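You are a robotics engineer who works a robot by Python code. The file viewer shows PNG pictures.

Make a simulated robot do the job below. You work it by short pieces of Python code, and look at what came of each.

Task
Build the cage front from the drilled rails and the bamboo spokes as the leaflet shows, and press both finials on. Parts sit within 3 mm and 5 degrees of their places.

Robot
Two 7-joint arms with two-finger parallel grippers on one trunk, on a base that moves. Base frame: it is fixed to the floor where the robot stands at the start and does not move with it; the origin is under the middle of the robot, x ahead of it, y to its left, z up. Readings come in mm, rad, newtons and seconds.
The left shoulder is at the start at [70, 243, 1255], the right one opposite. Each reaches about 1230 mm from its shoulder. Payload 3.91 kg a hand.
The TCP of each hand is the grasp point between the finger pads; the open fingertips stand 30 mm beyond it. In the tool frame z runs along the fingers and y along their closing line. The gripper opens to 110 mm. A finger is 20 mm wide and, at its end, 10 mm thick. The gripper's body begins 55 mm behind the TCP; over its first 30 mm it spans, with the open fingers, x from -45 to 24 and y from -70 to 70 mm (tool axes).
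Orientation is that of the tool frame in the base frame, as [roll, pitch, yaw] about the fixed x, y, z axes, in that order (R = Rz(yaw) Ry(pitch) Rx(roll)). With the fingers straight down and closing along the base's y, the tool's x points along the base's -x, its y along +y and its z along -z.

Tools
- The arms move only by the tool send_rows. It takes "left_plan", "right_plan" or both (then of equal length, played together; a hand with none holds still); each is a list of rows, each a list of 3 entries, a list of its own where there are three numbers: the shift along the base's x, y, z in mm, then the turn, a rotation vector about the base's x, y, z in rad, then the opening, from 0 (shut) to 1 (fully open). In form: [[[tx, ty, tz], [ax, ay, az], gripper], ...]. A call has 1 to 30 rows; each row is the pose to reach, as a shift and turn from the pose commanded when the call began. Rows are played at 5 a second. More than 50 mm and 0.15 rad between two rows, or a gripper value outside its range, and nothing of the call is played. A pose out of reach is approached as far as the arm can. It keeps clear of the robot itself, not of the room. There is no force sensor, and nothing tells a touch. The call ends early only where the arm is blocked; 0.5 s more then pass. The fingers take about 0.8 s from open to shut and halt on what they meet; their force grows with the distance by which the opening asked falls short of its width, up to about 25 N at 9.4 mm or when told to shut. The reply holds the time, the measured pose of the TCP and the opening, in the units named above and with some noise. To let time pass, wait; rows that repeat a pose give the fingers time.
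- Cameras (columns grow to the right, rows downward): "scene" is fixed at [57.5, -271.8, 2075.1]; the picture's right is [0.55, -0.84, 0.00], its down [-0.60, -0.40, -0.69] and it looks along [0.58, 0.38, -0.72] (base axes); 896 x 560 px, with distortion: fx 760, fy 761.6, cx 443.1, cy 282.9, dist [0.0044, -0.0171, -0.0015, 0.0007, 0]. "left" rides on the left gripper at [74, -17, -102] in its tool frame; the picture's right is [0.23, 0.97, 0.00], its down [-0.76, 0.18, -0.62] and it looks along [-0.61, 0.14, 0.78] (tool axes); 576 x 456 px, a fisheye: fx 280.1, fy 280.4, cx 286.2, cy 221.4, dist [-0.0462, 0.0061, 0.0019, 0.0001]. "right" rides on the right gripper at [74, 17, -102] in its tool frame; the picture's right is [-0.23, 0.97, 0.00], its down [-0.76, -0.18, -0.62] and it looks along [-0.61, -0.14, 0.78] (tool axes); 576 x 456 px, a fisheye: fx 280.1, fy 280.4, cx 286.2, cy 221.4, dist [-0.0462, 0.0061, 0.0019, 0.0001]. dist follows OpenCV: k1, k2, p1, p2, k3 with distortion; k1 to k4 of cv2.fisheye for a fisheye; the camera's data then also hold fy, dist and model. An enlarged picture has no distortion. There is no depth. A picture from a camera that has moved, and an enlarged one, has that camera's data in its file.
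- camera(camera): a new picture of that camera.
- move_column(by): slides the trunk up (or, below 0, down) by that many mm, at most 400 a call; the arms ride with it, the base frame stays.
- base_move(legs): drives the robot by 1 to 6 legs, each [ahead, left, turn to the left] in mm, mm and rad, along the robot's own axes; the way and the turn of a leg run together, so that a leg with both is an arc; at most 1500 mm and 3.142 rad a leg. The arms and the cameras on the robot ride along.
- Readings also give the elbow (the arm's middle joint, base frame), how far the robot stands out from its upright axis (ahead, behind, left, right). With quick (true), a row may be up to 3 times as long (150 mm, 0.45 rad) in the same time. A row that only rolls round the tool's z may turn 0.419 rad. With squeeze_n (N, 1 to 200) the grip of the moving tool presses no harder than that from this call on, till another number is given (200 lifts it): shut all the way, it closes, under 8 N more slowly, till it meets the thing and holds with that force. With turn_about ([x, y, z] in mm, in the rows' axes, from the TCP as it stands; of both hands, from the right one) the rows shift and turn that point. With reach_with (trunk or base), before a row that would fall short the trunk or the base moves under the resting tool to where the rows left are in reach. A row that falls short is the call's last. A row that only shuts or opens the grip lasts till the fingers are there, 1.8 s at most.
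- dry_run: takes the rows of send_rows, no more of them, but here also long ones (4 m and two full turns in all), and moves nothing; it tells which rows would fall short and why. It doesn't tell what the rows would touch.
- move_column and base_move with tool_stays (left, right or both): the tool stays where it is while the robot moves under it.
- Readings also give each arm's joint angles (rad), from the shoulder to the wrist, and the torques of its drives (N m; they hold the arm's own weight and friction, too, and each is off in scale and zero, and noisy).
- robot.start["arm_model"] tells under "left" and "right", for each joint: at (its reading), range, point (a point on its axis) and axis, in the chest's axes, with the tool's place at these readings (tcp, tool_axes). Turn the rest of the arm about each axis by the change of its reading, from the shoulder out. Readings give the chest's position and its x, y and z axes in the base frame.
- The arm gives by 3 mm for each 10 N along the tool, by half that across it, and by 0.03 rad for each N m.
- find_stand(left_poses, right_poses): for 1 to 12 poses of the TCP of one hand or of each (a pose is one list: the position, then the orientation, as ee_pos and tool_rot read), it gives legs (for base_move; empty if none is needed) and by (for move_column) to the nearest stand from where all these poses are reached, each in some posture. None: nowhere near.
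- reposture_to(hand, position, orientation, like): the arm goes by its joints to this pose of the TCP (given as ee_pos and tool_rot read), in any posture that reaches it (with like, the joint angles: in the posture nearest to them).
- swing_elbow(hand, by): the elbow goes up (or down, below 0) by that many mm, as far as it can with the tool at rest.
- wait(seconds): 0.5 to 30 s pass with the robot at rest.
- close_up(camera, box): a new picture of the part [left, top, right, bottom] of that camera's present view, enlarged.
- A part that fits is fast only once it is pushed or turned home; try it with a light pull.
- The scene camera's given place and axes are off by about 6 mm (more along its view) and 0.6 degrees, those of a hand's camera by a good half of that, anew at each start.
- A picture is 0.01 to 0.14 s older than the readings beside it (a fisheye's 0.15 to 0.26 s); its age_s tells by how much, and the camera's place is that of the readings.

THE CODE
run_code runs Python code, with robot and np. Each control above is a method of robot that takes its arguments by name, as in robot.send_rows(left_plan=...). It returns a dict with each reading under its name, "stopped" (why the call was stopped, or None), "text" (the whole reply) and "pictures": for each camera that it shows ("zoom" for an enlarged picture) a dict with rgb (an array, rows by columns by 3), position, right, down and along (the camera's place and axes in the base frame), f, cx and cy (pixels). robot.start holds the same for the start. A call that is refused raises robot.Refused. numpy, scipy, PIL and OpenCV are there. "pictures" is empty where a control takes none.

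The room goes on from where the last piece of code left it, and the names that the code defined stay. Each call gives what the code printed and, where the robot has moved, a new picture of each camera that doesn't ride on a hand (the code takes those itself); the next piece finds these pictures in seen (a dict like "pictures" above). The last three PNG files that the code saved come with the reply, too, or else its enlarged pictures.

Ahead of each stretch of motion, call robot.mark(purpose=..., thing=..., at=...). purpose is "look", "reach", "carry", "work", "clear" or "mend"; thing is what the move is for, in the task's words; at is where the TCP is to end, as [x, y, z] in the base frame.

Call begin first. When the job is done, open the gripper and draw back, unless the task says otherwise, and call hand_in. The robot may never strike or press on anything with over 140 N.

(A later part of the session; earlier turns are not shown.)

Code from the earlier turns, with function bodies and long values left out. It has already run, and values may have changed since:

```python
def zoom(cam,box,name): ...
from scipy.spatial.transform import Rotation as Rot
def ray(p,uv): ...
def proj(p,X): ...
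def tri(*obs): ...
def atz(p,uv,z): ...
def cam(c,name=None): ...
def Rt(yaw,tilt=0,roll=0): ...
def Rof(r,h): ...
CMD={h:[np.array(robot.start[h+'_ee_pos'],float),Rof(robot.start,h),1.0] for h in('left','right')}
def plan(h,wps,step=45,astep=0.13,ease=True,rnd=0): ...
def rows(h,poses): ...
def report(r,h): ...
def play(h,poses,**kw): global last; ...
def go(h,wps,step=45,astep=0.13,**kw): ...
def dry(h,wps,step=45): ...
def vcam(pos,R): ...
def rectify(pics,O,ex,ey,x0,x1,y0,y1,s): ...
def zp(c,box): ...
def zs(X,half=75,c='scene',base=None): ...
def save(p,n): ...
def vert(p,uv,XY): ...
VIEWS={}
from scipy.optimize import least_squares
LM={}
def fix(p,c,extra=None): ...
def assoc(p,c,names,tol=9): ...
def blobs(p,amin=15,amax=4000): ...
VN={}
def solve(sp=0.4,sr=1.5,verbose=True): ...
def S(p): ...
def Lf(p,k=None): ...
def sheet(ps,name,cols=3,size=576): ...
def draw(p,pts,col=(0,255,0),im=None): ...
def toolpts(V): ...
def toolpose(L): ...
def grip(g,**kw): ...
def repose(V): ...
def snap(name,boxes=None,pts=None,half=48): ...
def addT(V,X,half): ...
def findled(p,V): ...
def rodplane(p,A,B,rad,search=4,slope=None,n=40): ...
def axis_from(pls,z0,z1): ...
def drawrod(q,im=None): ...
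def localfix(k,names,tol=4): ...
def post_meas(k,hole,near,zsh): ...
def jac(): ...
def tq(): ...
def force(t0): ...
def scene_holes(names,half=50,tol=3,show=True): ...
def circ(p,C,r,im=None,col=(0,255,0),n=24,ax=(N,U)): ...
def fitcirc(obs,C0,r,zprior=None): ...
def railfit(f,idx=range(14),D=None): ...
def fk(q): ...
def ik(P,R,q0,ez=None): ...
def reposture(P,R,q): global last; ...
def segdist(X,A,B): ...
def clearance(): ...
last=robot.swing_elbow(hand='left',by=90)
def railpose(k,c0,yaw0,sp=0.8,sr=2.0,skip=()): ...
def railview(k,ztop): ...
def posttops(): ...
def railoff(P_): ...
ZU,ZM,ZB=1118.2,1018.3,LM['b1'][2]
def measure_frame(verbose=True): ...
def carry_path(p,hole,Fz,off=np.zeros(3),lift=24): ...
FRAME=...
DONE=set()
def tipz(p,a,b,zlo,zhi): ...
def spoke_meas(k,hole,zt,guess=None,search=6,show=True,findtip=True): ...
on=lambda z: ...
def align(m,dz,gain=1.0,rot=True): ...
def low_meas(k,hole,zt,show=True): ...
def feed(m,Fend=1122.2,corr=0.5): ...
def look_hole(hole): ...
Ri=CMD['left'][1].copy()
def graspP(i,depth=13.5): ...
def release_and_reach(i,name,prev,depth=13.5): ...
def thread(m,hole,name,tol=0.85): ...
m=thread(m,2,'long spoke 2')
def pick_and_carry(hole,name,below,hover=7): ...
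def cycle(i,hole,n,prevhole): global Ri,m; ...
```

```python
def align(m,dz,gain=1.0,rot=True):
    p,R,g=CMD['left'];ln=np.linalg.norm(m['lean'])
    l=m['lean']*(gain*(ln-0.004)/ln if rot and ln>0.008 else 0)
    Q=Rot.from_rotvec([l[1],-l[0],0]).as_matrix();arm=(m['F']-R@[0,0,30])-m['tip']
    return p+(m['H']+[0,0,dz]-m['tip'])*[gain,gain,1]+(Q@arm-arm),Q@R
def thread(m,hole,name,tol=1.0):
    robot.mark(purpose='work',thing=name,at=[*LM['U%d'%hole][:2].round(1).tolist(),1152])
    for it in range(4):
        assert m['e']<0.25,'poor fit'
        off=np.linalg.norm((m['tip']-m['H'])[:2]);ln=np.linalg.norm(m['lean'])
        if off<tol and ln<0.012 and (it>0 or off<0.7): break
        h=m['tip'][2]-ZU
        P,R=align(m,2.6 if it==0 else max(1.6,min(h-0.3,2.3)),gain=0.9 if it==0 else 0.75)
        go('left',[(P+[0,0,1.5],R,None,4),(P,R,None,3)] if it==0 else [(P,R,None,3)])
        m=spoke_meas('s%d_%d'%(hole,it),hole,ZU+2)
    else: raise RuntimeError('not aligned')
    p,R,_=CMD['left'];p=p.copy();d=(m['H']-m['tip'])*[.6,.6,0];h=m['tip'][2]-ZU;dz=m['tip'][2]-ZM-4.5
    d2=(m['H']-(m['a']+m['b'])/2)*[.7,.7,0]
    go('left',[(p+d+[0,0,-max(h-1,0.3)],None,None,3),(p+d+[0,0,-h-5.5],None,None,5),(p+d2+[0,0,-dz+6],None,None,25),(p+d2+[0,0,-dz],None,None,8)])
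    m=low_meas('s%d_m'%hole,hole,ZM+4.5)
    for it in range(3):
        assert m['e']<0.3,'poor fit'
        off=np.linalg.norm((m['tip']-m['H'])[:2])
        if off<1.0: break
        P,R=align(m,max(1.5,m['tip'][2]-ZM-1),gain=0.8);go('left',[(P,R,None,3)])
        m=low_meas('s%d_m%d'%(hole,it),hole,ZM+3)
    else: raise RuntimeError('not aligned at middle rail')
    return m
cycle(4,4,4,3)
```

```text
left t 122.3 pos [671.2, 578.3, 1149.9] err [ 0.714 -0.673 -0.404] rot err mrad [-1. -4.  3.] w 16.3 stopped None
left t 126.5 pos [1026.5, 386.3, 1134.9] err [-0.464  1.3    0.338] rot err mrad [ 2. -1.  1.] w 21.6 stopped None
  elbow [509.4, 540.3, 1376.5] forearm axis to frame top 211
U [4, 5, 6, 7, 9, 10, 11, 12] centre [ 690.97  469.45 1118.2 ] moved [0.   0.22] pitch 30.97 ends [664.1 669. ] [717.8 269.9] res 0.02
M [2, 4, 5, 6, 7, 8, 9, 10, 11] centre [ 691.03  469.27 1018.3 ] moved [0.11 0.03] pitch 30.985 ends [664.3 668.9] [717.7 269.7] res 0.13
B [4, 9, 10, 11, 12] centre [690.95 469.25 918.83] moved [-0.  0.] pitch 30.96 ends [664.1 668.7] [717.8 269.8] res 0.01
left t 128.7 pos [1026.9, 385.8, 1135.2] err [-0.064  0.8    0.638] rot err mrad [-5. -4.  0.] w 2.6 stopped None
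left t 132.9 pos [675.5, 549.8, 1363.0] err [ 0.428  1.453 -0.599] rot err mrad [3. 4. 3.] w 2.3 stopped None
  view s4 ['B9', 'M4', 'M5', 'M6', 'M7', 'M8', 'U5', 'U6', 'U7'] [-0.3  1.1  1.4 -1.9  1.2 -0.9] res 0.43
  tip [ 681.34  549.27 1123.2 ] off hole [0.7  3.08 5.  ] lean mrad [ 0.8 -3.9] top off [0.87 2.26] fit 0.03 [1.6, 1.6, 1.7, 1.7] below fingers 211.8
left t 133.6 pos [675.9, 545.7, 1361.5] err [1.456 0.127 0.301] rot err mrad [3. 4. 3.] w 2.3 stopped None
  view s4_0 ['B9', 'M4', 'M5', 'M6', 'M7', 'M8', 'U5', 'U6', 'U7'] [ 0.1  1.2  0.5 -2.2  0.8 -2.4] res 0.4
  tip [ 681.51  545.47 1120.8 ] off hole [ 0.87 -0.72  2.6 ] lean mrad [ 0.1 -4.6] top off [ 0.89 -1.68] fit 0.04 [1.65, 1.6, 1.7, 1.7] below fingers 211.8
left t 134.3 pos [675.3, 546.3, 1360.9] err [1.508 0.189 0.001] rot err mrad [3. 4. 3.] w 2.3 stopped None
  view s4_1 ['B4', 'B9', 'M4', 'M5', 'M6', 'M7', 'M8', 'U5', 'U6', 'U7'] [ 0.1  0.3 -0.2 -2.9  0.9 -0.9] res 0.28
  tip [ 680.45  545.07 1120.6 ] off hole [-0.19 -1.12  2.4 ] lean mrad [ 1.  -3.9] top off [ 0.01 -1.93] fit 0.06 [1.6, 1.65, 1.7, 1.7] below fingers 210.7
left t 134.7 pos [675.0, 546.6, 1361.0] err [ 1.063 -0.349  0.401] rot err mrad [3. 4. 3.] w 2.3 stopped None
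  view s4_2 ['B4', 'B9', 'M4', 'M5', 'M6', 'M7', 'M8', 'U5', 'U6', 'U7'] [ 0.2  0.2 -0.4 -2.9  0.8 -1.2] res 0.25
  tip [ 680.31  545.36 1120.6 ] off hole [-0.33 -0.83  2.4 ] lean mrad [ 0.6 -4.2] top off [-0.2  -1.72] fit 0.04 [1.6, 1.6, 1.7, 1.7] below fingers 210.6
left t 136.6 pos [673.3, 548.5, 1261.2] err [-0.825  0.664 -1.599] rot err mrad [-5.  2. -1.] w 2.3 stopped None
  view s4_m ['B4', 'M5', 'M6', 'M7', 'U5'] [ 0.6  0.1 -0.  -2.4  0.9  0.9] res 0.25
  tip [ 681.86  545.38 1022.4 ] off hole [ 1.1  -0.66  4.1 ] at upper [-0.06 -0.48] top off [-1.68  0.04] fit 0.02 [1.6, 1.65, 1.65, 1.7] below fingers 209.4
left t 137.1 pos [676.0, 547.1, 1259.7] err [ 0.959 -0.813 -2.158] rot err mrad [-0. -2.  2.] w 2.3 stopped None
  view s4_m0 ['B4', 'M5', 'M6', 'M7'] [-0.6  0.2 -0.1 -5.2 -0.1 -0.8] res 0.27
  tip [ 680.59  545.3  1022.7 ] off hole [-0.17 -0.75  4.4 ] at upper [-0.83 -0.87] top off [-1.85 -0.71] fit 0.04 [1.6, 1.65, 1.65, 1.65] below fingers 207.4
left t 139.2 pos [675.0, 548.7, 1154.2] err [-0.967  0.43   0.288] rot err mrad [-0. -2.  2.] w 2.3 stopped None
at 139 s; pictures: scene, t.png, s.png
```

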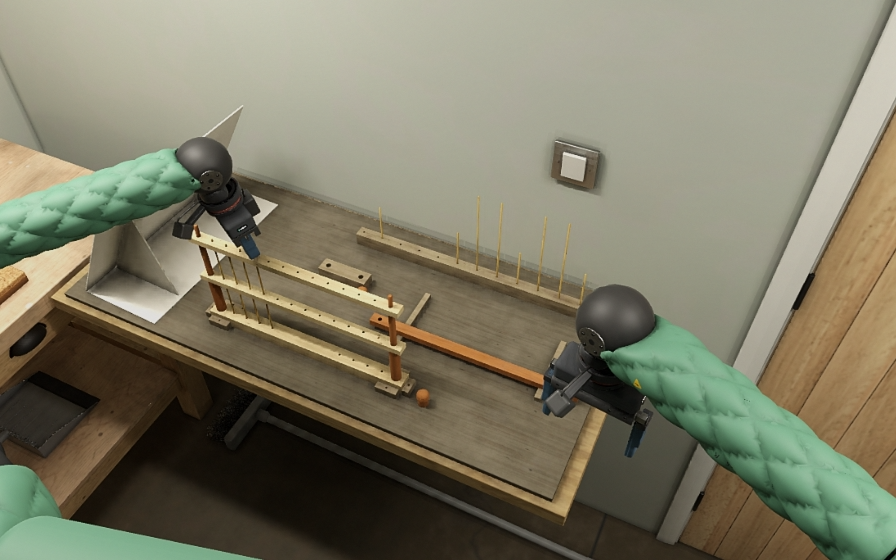

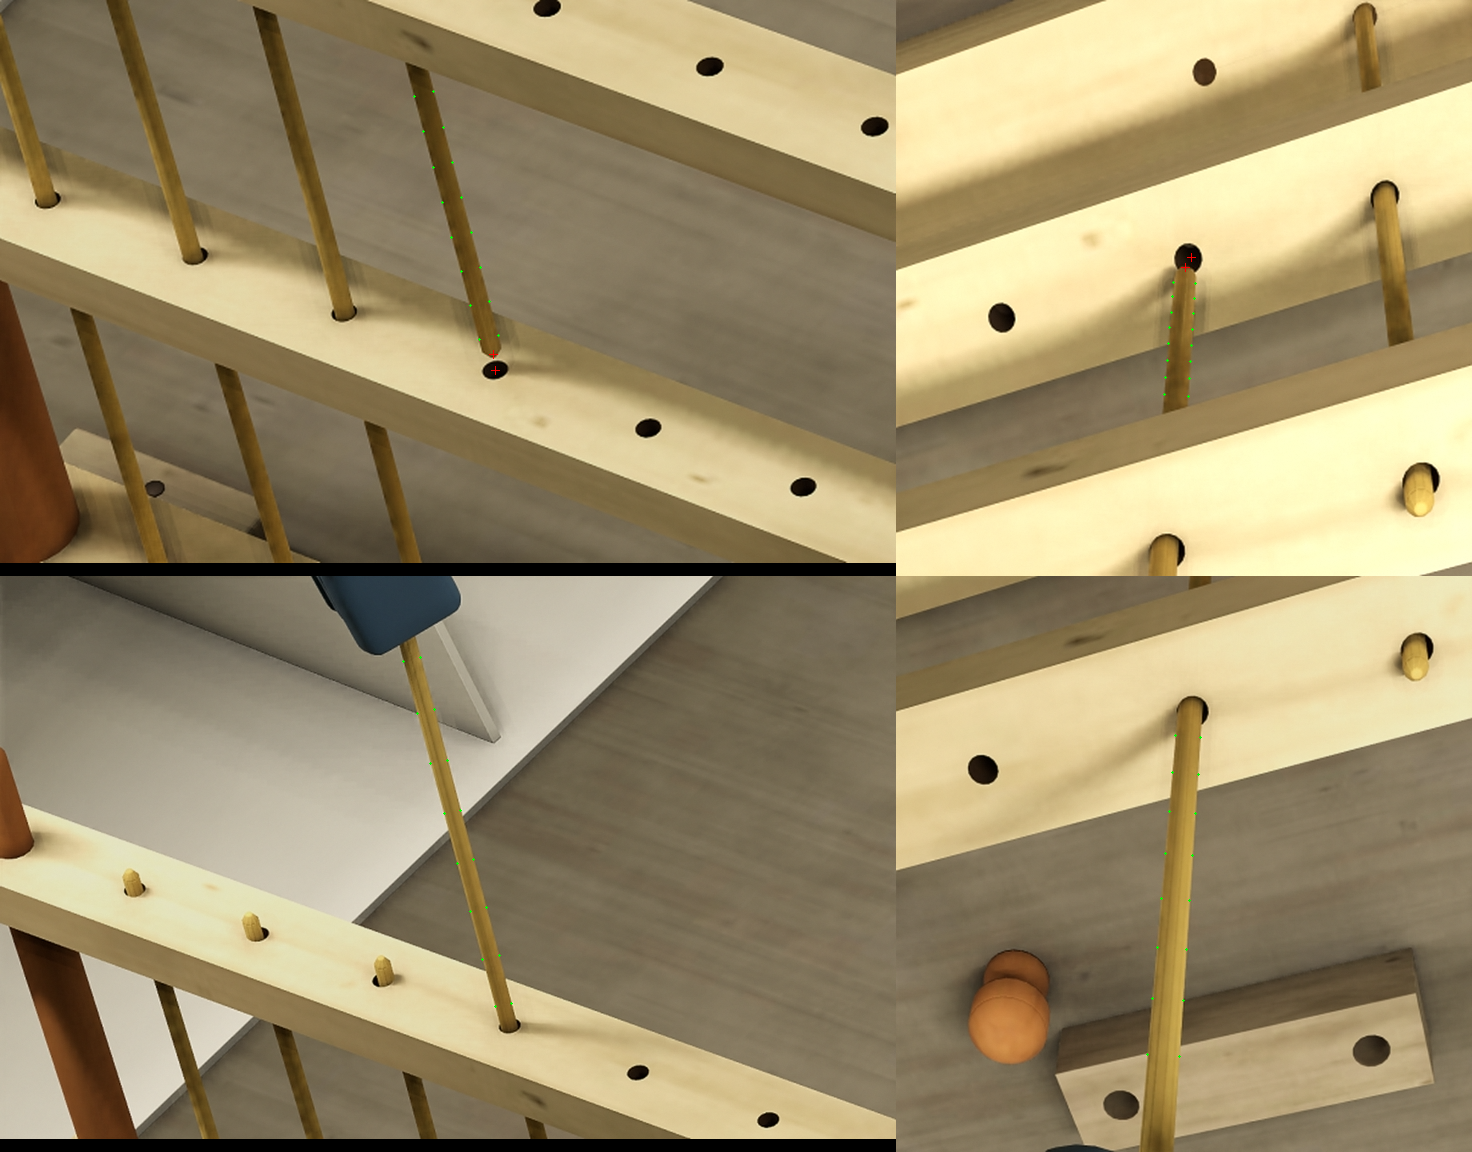

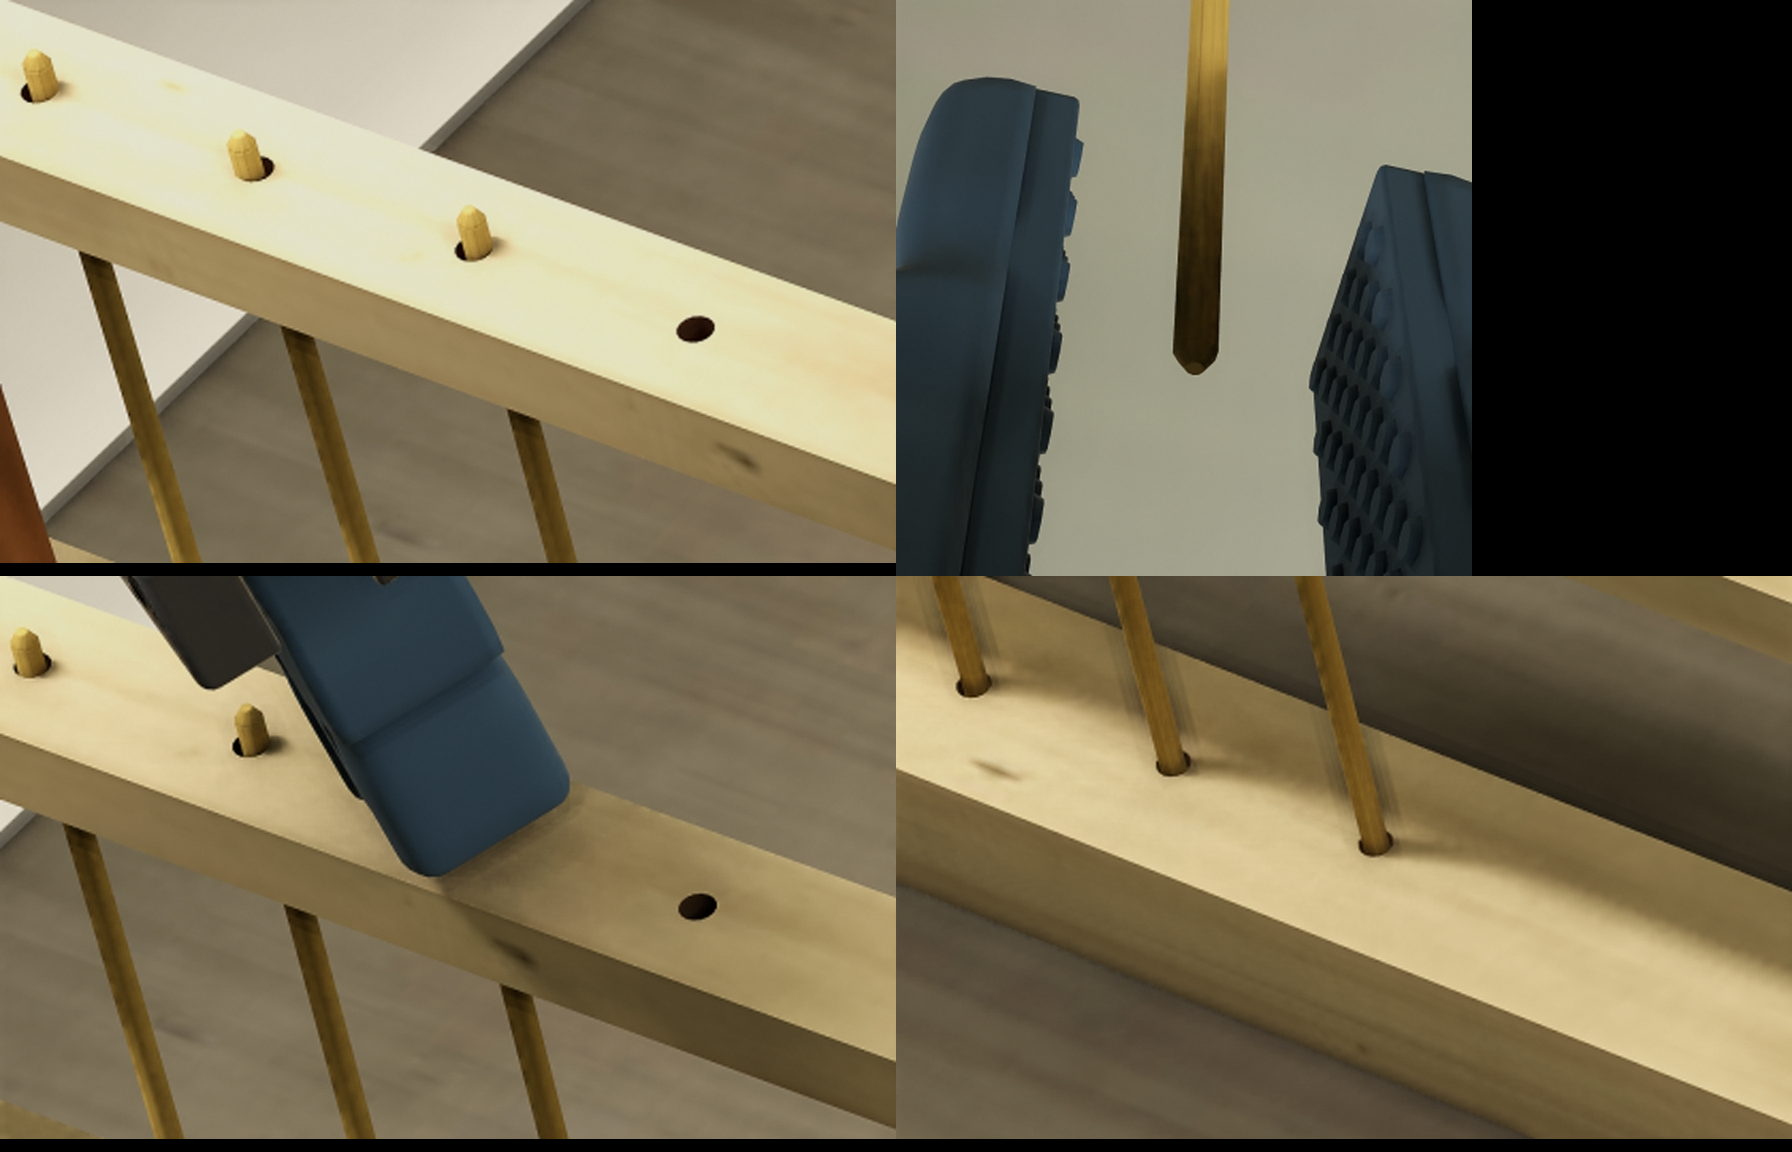

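```python
def localfix(k,names,tol=4,mean=(0.4,0.2,0.4,-3.3,1.3,0)):
    V=VIEWS[k];ob=[]
    for p in V['T']: ob+=[(p,n,uv) for n,uv in assoc(p,'left',names,tol)]
    def res(e):
        r=[]
        for p,n,uv in ob:
            o,d=ray(fix(p,'left',(V['pos'],e)),uv);r+=list(np.cross(LM[n]-o,d)/0.1)
        return np.concatenate([r,(e-mean)/np.array([.9]*3+[2.2]*3)])
    s=least_squares(res,np.array(mean,float),loss='soft_l1',f_scale=2);VN[k]=s.x
    print('  view',k,' '.join(sorted(set(o[1] for o in ob))),s.x.round(1),'res',np.abs(s.fun[:-6]*0.1).max().round(2) if ob else None)
def measure_frame(verbose=True):
    for f,z in (('U',ZU),('M',ZM),('B',ZB)):
        names=[f+str(i) for i in range(1,13) if i not in DONE and f+str(i) not in('U8','M12') and not(f=='B' and 4<i<9)];got={}
        if not names: continue
        for c in (6.5,11):
            zz=zs(LM[f+'0']+(LM[f+'13']-LM[f+'0'])*c/13,55);qq=S(zz)
            for b in blobs(zz,amin=60,amax=700):
                if min(b[0],b[1],896-b[0],563-b[1])<20: continue
                o,d=ray(qq,b[:2]);X=o+d*(z-o[2])/d[2];n=min(names,key=lambda n:np.linalg.norm(LM[n]-X))
                dia=b[2]/zz['f']*((X-qq['position'])@qq['along'])
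                if np.linalg.norm(LM[n]-X)<3 and 3.9<dia<5: got[n]=X
        if not got: print(f,'no holes');continue
        ch=np.median([got[n]-LM[n] for n in got],axis=0)
        for i in range(14): LM[f+str(i)]=LM[f+str(i)]+ch
        if verbose: print(' ',f,len(got),'holes, moved',ch[:2].round(2),'spread',np.abs(np.array([got[n]-LM[n] for n in got])).max().round(2))
for f,z in (('U',ZU),('M',ZM),('B',ZB)):
    for i in range(14): LM[f+str(i)]=np.array([664.1,668.75,z])+np.array([717.8-664.1,269.8-668.75,0])*i/13
cycle(6,9,5,4)
```

```text
left t 140.1 pos [674.8, 548.7, 1154.2] err [-1.167  0.43   0.288] rot err mrad [-1.  0.  2.] w 10.5 stopped None
left t 144.7 pos [1037.8, 292.7, 1135.7] err [-1.081 -1.11   1.139] rot err mrad [ 4. -1. -1.] w 22.1 stopped None
  elbow [534.5, 488.2, 1383.0] forearm axis to frame top 216
  U 7 holes, moved [0.04 0.18] spread 0.02
  M 7 holes, moved [ 0.03 -0.01] spread 0.04
  B 4 holes, moved [ 0.02 -0.  ] spread 0.01
left t 146.3 pos [1038.1, 293.1, 1135.4] err [-0.781 -0.71   0.839] rot err mrad [-7.  1. -2.] w 2.0 stopped None
left t 150.7 pos [697.2, 395.6, 1363.7] err [1.342 0.731 0.078] rot err mrad [0. 1. 3.] w 2.5 stopped None
  view s9 B10 B11 B12 B9 M10 M11 M5 M6 M7 M8 M9 U10 U11 U6 U7 [-1.4  1.4 -0.8 -3.2  1.5 -1. ] res 0.14
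  tip [ 700.    395.66 1123.4 ] off hole [-1.31  2.92  5.2 ] lean mrad [11.7 -6.9] top off [1.16 1.48] fit 0.03 [1.65, 1.7, 1.75, 1.7] below fingers 210.1
left t 151.3 pos [696.0, 393.4, 1361.7] err [0.743 0.117 0.724] rot err mrad [-0.  4.  2.] w 2.5 stopped None
  view s9_0 B10 B11 B12 B9 M10 M11 M5 M6 M7 M8 M9 U10 U11 U12 U6 U7 [ 0.   1.3  1.  -4.2  2.6 -0.5] res 0.16
  tip [ 700.96  391.5  1122.6 ] off hole [-0.36 -1.23  4.4 ] lean mrad [7.9 1.1] top off [ 1.29 -1.01] fit 0.09 [1.65, 1.7, 1.7, 1.7] below fingers 210.7
left t 151.9 pos [696.1, 394.2, 1358.4] err [ 0.573 -0.009 -0.476] rot err mrad [-0.  4.  2.] w 2.5 stopped None
  view s9_1 B10 B11 B12 B9 M10 M11 M5 M6 M7 M8 M9 U10 U11 U12 U6 U7 [ 0.1  0.5  1.7 -3.7  2.8 -0.8] res 0.16
  tip [ 700.82  391.61 1120.3 ] off hole [-0.5  -1.13  2.1 ] lean mrad [6.8 0.8] top off [ 0.92 -0.96] fit 0.1 [1.65, 1.65, 1.7, 1.7] below fingers 210.4
left t 152.4 pos [697.7, 395.9, 1358.5] err [ 1.797  0.845 -0.076] rot err mrad [-0.  4.  2.] w 2.5 stopped None
  view s9_2 M10 M11 M5 M6 M7 M8 M9 U10 U11 U6 U7 [-1.8 -1.7  0.9 -2.4  0.8  0.2] res 0.05
  tip [ 700.67  391.48 1120.9 ] off hole [-0.65 -1.25  2.7 ] lean mrad [ 6.2 -0.6] top off [ 0.65 -1.39] fit 0.02 [1.65, 1.7, 1.7, 1.7] below fingers 209.1
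left t 152.8 pos [697.2, 394.9, 1359.0] err [ 0.807 -1.096  0.824] rot err mrad [-0.  4.  2.] w 2.5 stopped None
  view s9_3 B10 B11 B12 B9 M10 M11 M5 M6 M7 M8 M9 U10 U11 U6 U7 [-0.4  0.7  0.5 -3.1  2.  -0.6] res 0.16
  tip [ 701.32  392.6  1119.7 ] off hole [-0.   -0.14  1.5 ] lean mrad [7.2 0.6] top off [ 1.51 -0.02] fit 0.06 [1.65, 1.7, 1.7, 1.7] below fingers 210.4
Traceback (most recent call last):
  File "code68", line 29, in <module>
    cycle(6,9,5,4)
    ~~~~~^^^^^^^^^
  File "code66", line 15, in cycle
    m=thread(m,hole,'long spoke %d'%n);feed(m)
  File "code67", line 17, in thread
    else: raise RuntimeError('not aligned')
          ^^^^^^^^^^^^^^^^^^^^^^^^^^^^^^^^^
RuntimeError: not aligned
at 153 s; pictures: scene, t.png
```

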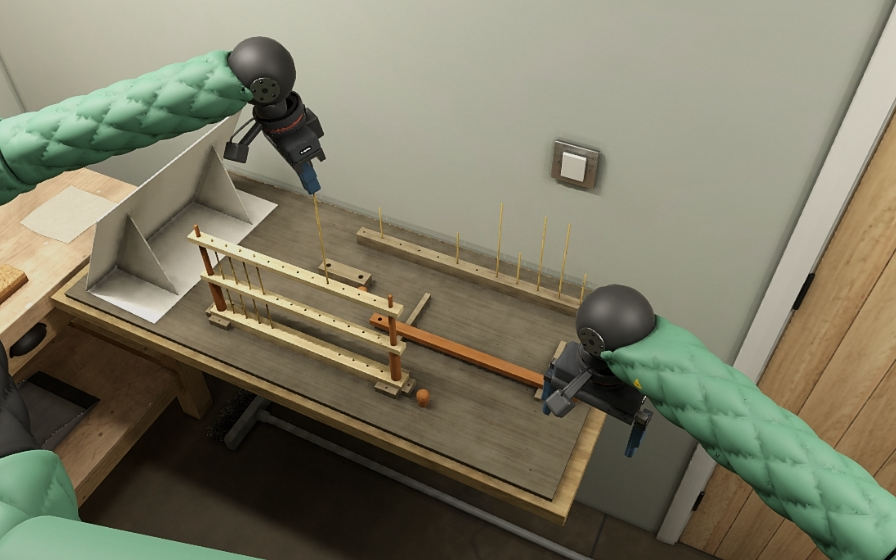

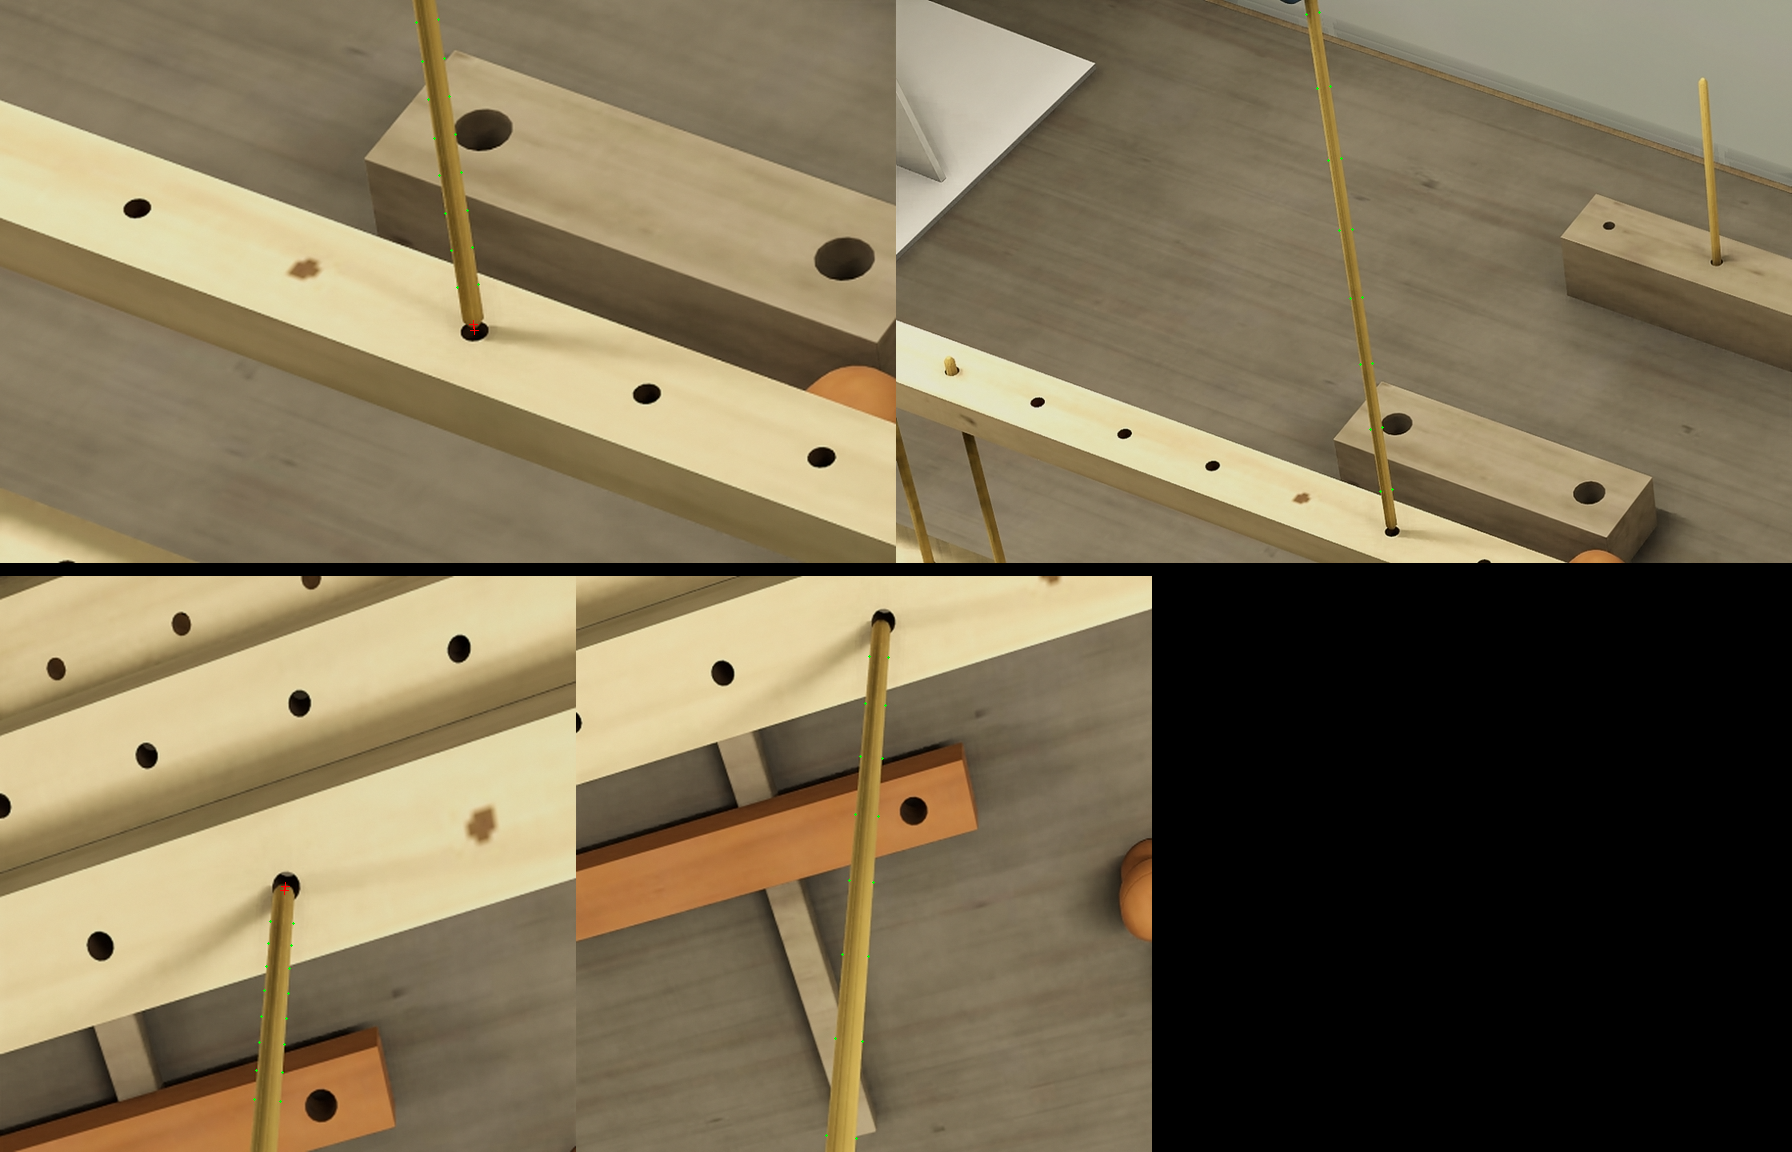

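```python
def thread(m,hole,name,tol=1.15,last_rail=False):
    robot.mark(purpose='work',thing=name,at=[*LM['U%d'%hole][:2].round(1).tolist(),1152])
    for it in range(5):
        assert m['e']<0.25,'poor fit'
        off=np.linalg.norm((m['tip']-m['H'])[:2]);ln=np.linalg.norm(m['lean']);h=m['tip'][2]-ZU
        if off<tol and ln<0.012 and (h<4.5 or off<0.7): break
        if it==4: raise RuntimeError('not aligned')
        P,R=align(m,2.6 if it==0 else max(1.6,min(h-0.3,2.3)),gain=0.75 if it==0 else 1.0)
        go('left',[(P+[0,0,1.5],R,None,4),(P,R,None,3)] if it==0 else [(P,R,None,3)])
        m=spoke_meas('s%d_%d'%(hole,it),hole,ZU+2)
    p,R,_=CMD['left'];p=p.copy();d=(m['H']-m['tip'])*[.7,.7,0];h=m['tip'][2]-ZU;dz=m['tip'][2]-ZM-4.5
    d2=(m['H']-(m['a']+m['b'])/2)*[.7,.7,0]
    go('left',[(p+d+[0,0,-max(h-1,0.3)],None,None,3),(p+d+[0,0,-h-5.5],None,None,5),(p+d2+[0,0,-dz+6],None,None,25),(p+d2+[0,0,-dz],None,None,8)])
    m=low_meas('s%d_m'%hole,hole,ZM+4.5)
    for it in range(4):
        assert m['e']<0.3,'poor fit'
        off=np.linalg.norm((m['tip']-m['H'])[:2])
        if off<1.15: break
        if it==3: raise RuntimeError('not aligned at middle rail')
        P,R=align(m,max(1.5,m['tip'][2]-ZM-1),gain=0.85);go('left',[(P,R,None,3)])
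        m=low_meas('s%d_m%d'%(hole,it),hole,ZM+3)
    return m
m=spoke_meas('s9x',9,ZU+2)
m=thread(m,9,'long spoke 5');feed(m);sheet(look_hole(9),'s',2)
```

```text
view s9x B10 B11 B12 B9 M10 M11 M5 M6 M7 M8 M9 U10 U11 U6 U7 [-0.4  0.7  0.5 -3.1  2.  -0.6] res 0.16
  tip [ 701.32  392.6  1119.7 ] off hole [-0.   -0.14  1.5 ] lean mrad [7.2 0.6] top off [ 1.51 -0.02] fit 0.06 [1.65, 1.7, 1.7, 1.7] below fingers 210.4
left t 154.7 pos [695.3, 397.2, 1261.7] err [-0.57   1.148  0.424] rot err mrad [-0.  4.  2.] w 2.5 stopped None
  view s9_m B10 B11 B12 B9 M10 M11 M6 M7 M8 U10 U7 [ 0.6 -0.2  1.1 -4.8  0.9 -1.8] res 0.16
  tip [ 701.58  392.79 1022.  ] off hole [0.27 0.25 3.7 ] at upper [0.65 0.6 ] top off [1.13 1.44] fit 0.06 [1.6, 1.65, 1.65, 1.65] below fingers 211.4
left t 157.0 pos [696.9, 395.0, 1153.4] err [ 1.593 -0.333  3.361] rot err mrad [-5. -3.  4.] w 2.8 stopped None
at 157 s; pictures: scene, t.png, s.png
```

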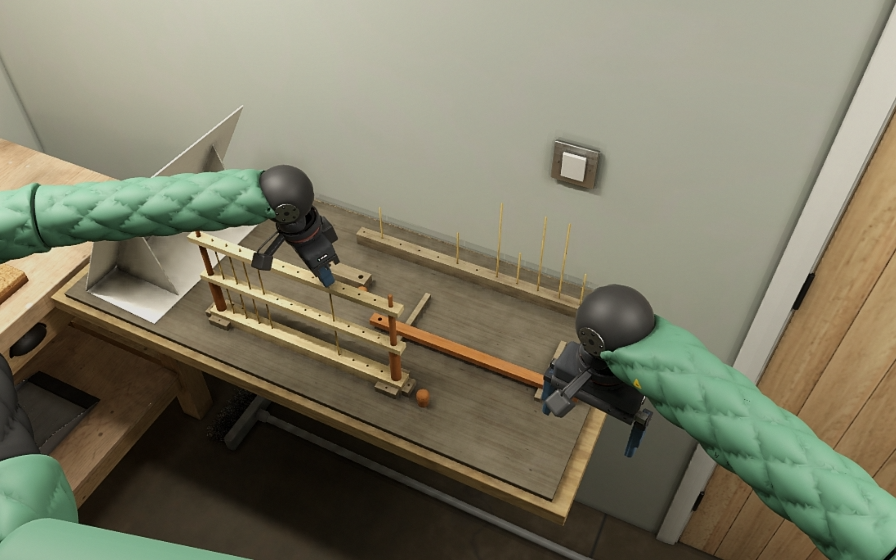

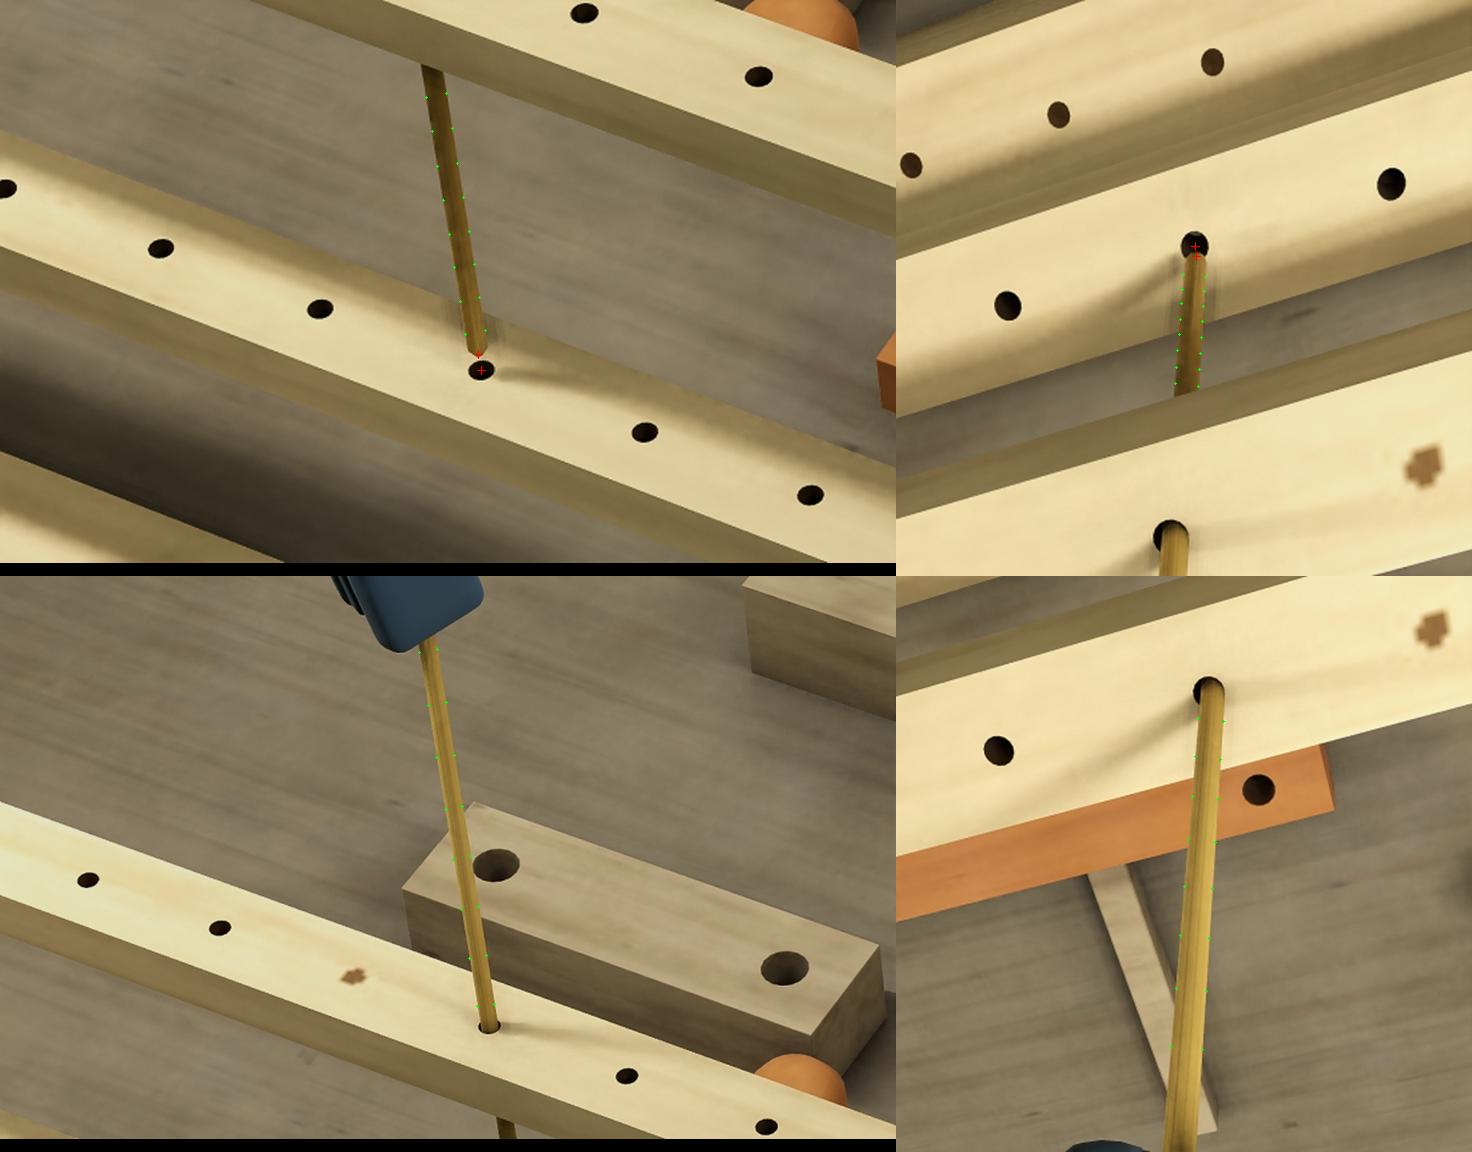

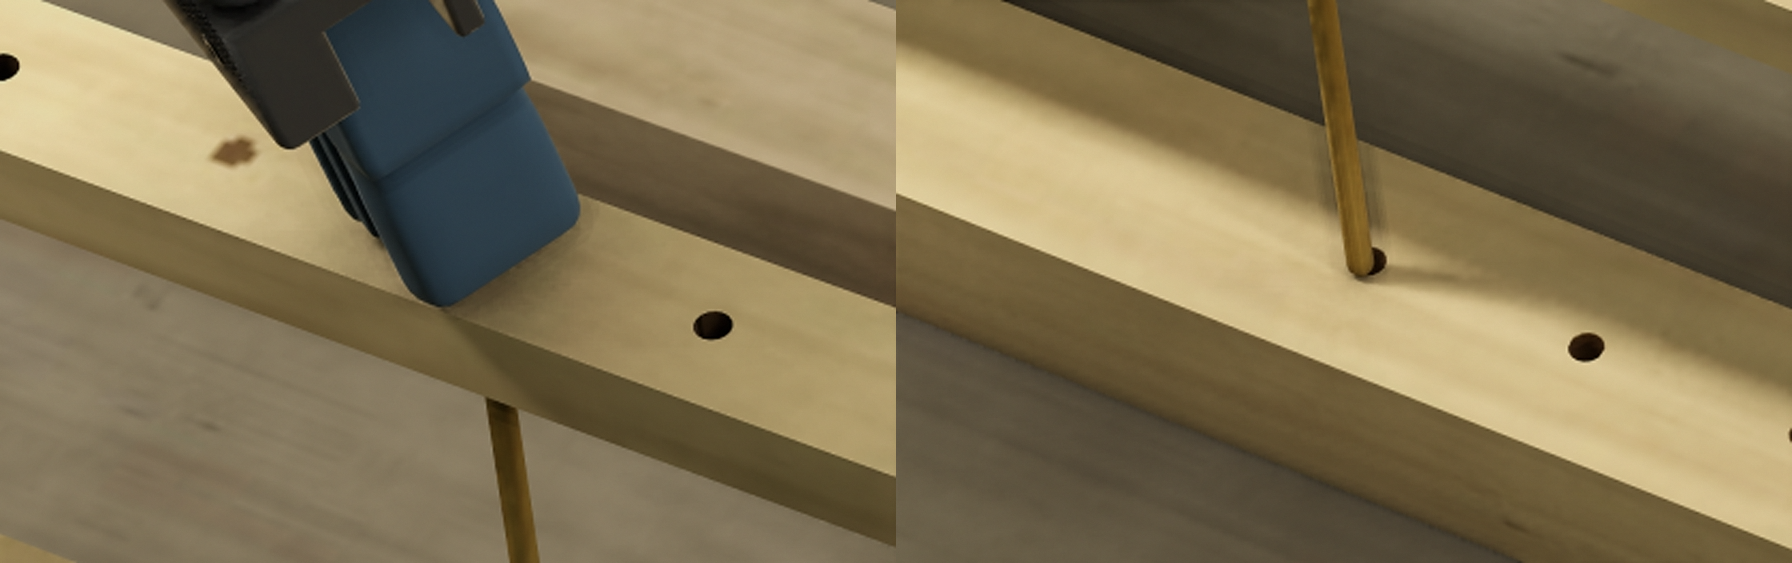

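```python
robot.mark(purpose='mend',thing='long spoke 5',at=CMD['left'][0].tolist())
p=CMD['left'][0].copy();go('left',[(p+[0,0,6.5],None,None,4)])
measure_frame()
def base_meas(k,hole,zt):
    H=LM['B%d'%hole];nb=[j for j in(hole+2,hole-2) if 0<j<13]
    v=snap(k,pts=[H+[0,0,25]]+[LM['M%d'%j] for j in nb[:2]],half=30)
    F=v['pos']+v['R']@[0,0,30]
    localfix(k,[n for n in FRAME if int(n[1:]) not in DONE and n not in('U%d'%hole,'M%d'%hole)],3.5)
    at=lambda z:np.array([H[0],H[1],z])
    T1=addT(v,at(1045),36)
    v['S']=[zs(at(zt+30),40),zs(at(1055),40)]
    pls=[rodplane(S(v['S'][0]),at(zt+5),at(985),1.6,4,1.5,30),rodplane(Lf(v['T'][0],k),at(zt+8),at(970),1.6,4,1.5,30),
         rodplane(S(v['S'][1]),at(ZM+6),at(1085),1.6,4,1.5,30),rodplane(Lf(T1,k),at(ZM+8),at(1078),1.6,4,1.5,30)]
    a,b,e=axis_from(pls,ZB,F[2]);on=lambda z:a+(b-a)*(z-a[2])/(b[2]-a[2])
    tz=tipz(S(v['S'][0]),a,b,zt-6,zt+16)+0.6;tip=on(tz);lean=(b-a)[:2]/(b[2]-a[2])
    print('  tip',tip.round(2),'off hole',(tip-H).round(2),'at middle',(on(ZM)-H)[:2].round(2),'top off',(b-H)[:2].round(2),'fit',np.abs(e).max(),[round(float(q['r']),2) for q in pls],'below fingers',round(F[2]+VN[k][2]-tz,1))
    sheet([drawrod(pls[0],draw(pls[0]['p'],[tip,H],(255,0,0))),drawrod(pls[1],draw(pls[1]['p'],[tip,H],(255,0,0)))]+[drawrod(q) for q in pls[2:]],'t',2)
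    return dict(tip=tip,a=a,b=b,lean=lean,H=H,e=np.abs(e).max(),F=F+VN[k][:3],k=k)
m=base_meas('s9b',9,ZB+3)
```

```text
left t 157.8 pos [694.6, 396.2, 1157.4] err [-0.707  0.867  0.861] rot err mrad [-4.  1.  2.] w 2.5 stopped None
  U 5 holes, moved [0.13 0.06] spread 0.13
  M 6 holes, moved [-0.2   0.08] spread 0.04
  B 3 holes, moved [0.01 0.01] spread 0.02
  view s9b B10 M11 M7 [ 1.2 -0.3 -1.2 -5.2  0.8 -1. ] res 0.06
  tip [699.29 392.94 921.93] off hole [-2.02  0.38  3.1 ] at middle [-0.52  0.33] top off [1.18 0.27] fit 0.03 [1.7, 1.65, 1.7, 1.65] below fingers 205.0
at 158 s; pictures: scene, t.png
```

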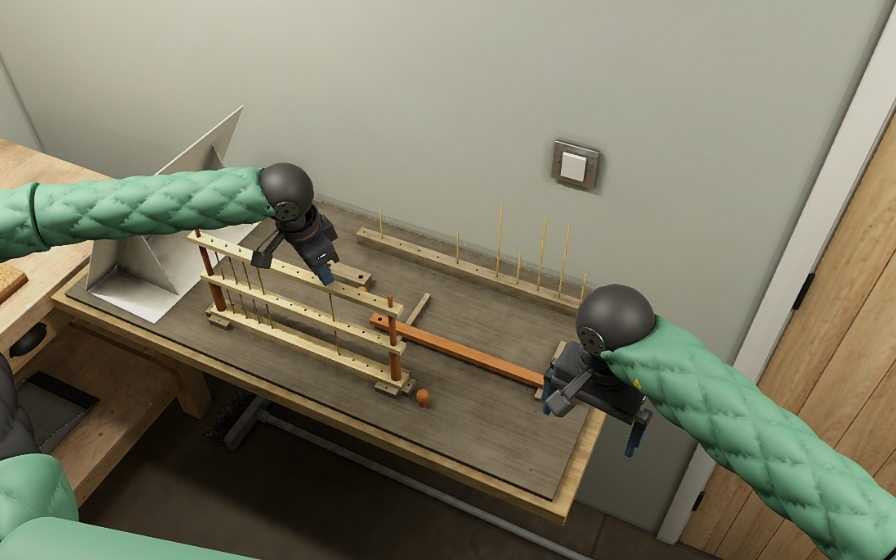

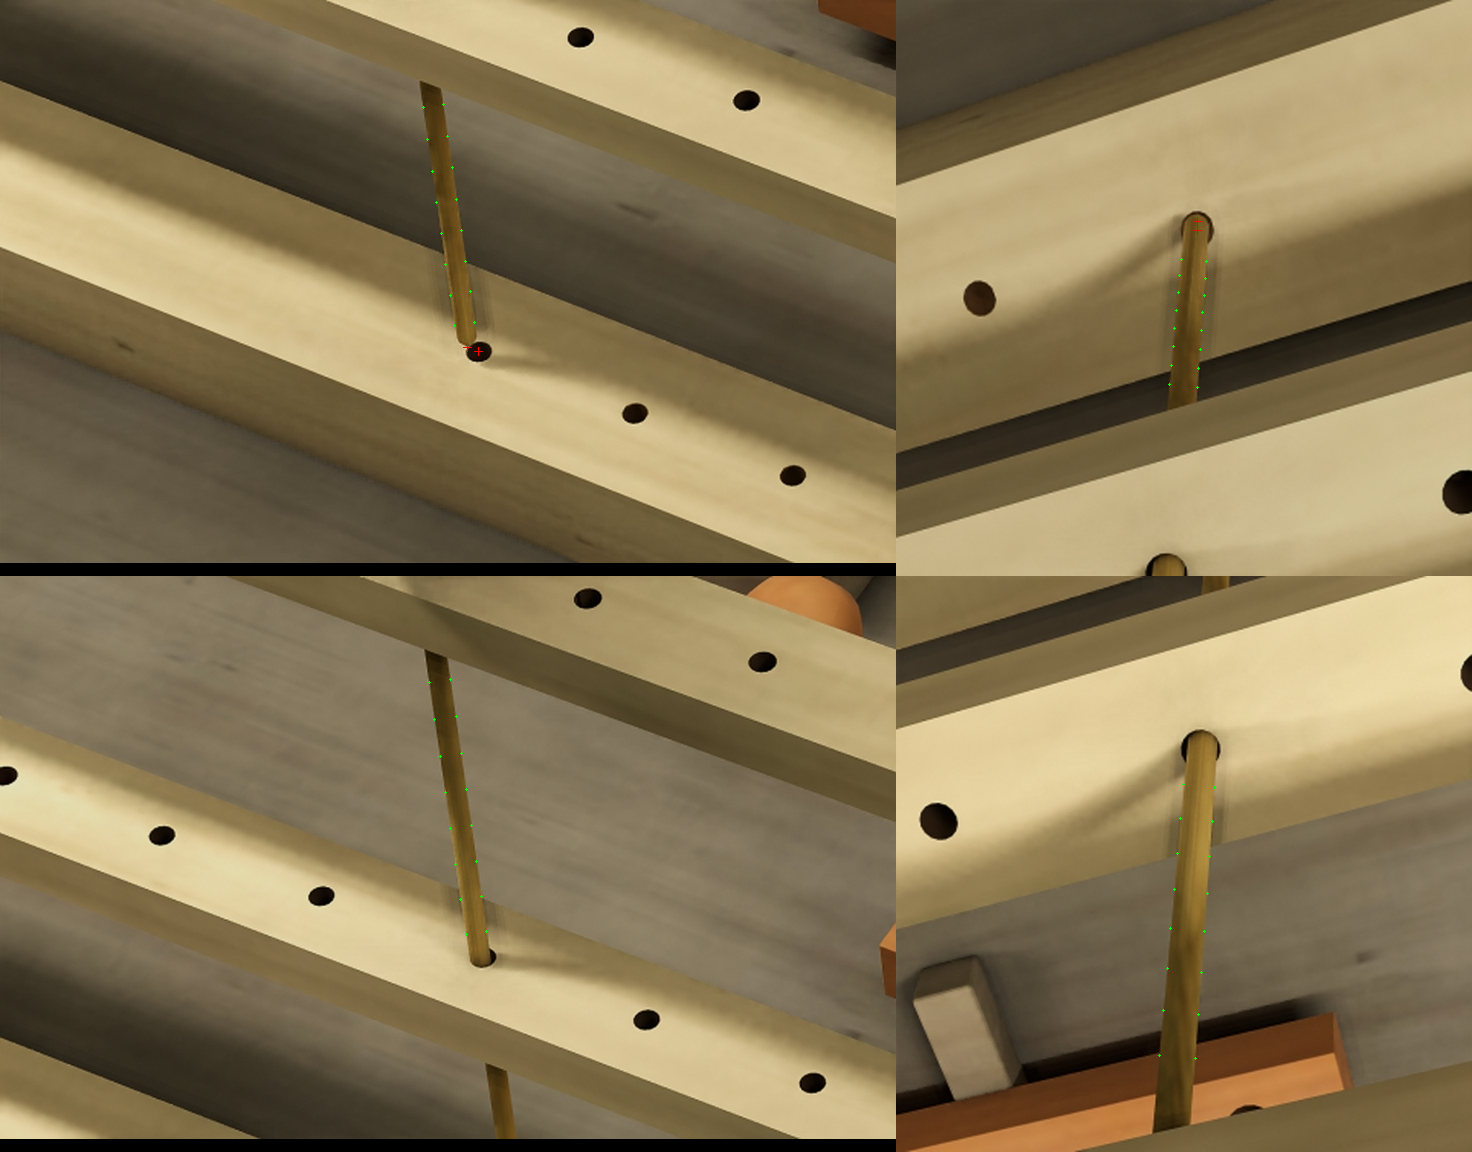

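```python
def finish_base(m,hole):
    for it in range(4):
        assert m['e']<0.3
        off=np.linalg.norm((m['tip']-m['H'])[:2])
        if off<1.15: break
        if it==3: raise RuntimeError('not aligned at base')
        P,R=align(m,max(2.0,m['tip'][2]-ZB-0.7),gain=1.0);go('left',[(P,R,None,3)])
        m=base_meas('s%d_b%d'%(hole,it),hole,ZB+3)
    p=CMD['left'][0].copy();go('left',[(p-[0,0,m['F'][2]-1121.8],None,None,4)]);return m
m=finish_base(m,9);sheet(look_hole(9),'s',2)
```

```text
left t 158.4 pos [694.4, 396.5, 1157.3] err [-0.23   1.457  1.518] rot err mrad [1. 3. 1.] w 2.6 stopped None
  view s9_b0 B10 M11 M7 [ 1.2 -0.5 -0.9 -5.2 -0.4 -1.2] res 0.05
  tip [700.8  393.28 922.33] off hole [-0.51  0.72  3.5 ] at middle [0.24 0.63] top off [1.1  0.52] fit 0.03 [1.7, 1.65, 1.7, 1.65] below fingers 204.7
left t 159.2 pos [696.3, 395.7, 1150.6] err [1.67  0.657 0.094] rot err mrad [1. 3. 1.] w 2.6 stopped None
at 159 s; pictures: scene, t.png, s.png
```

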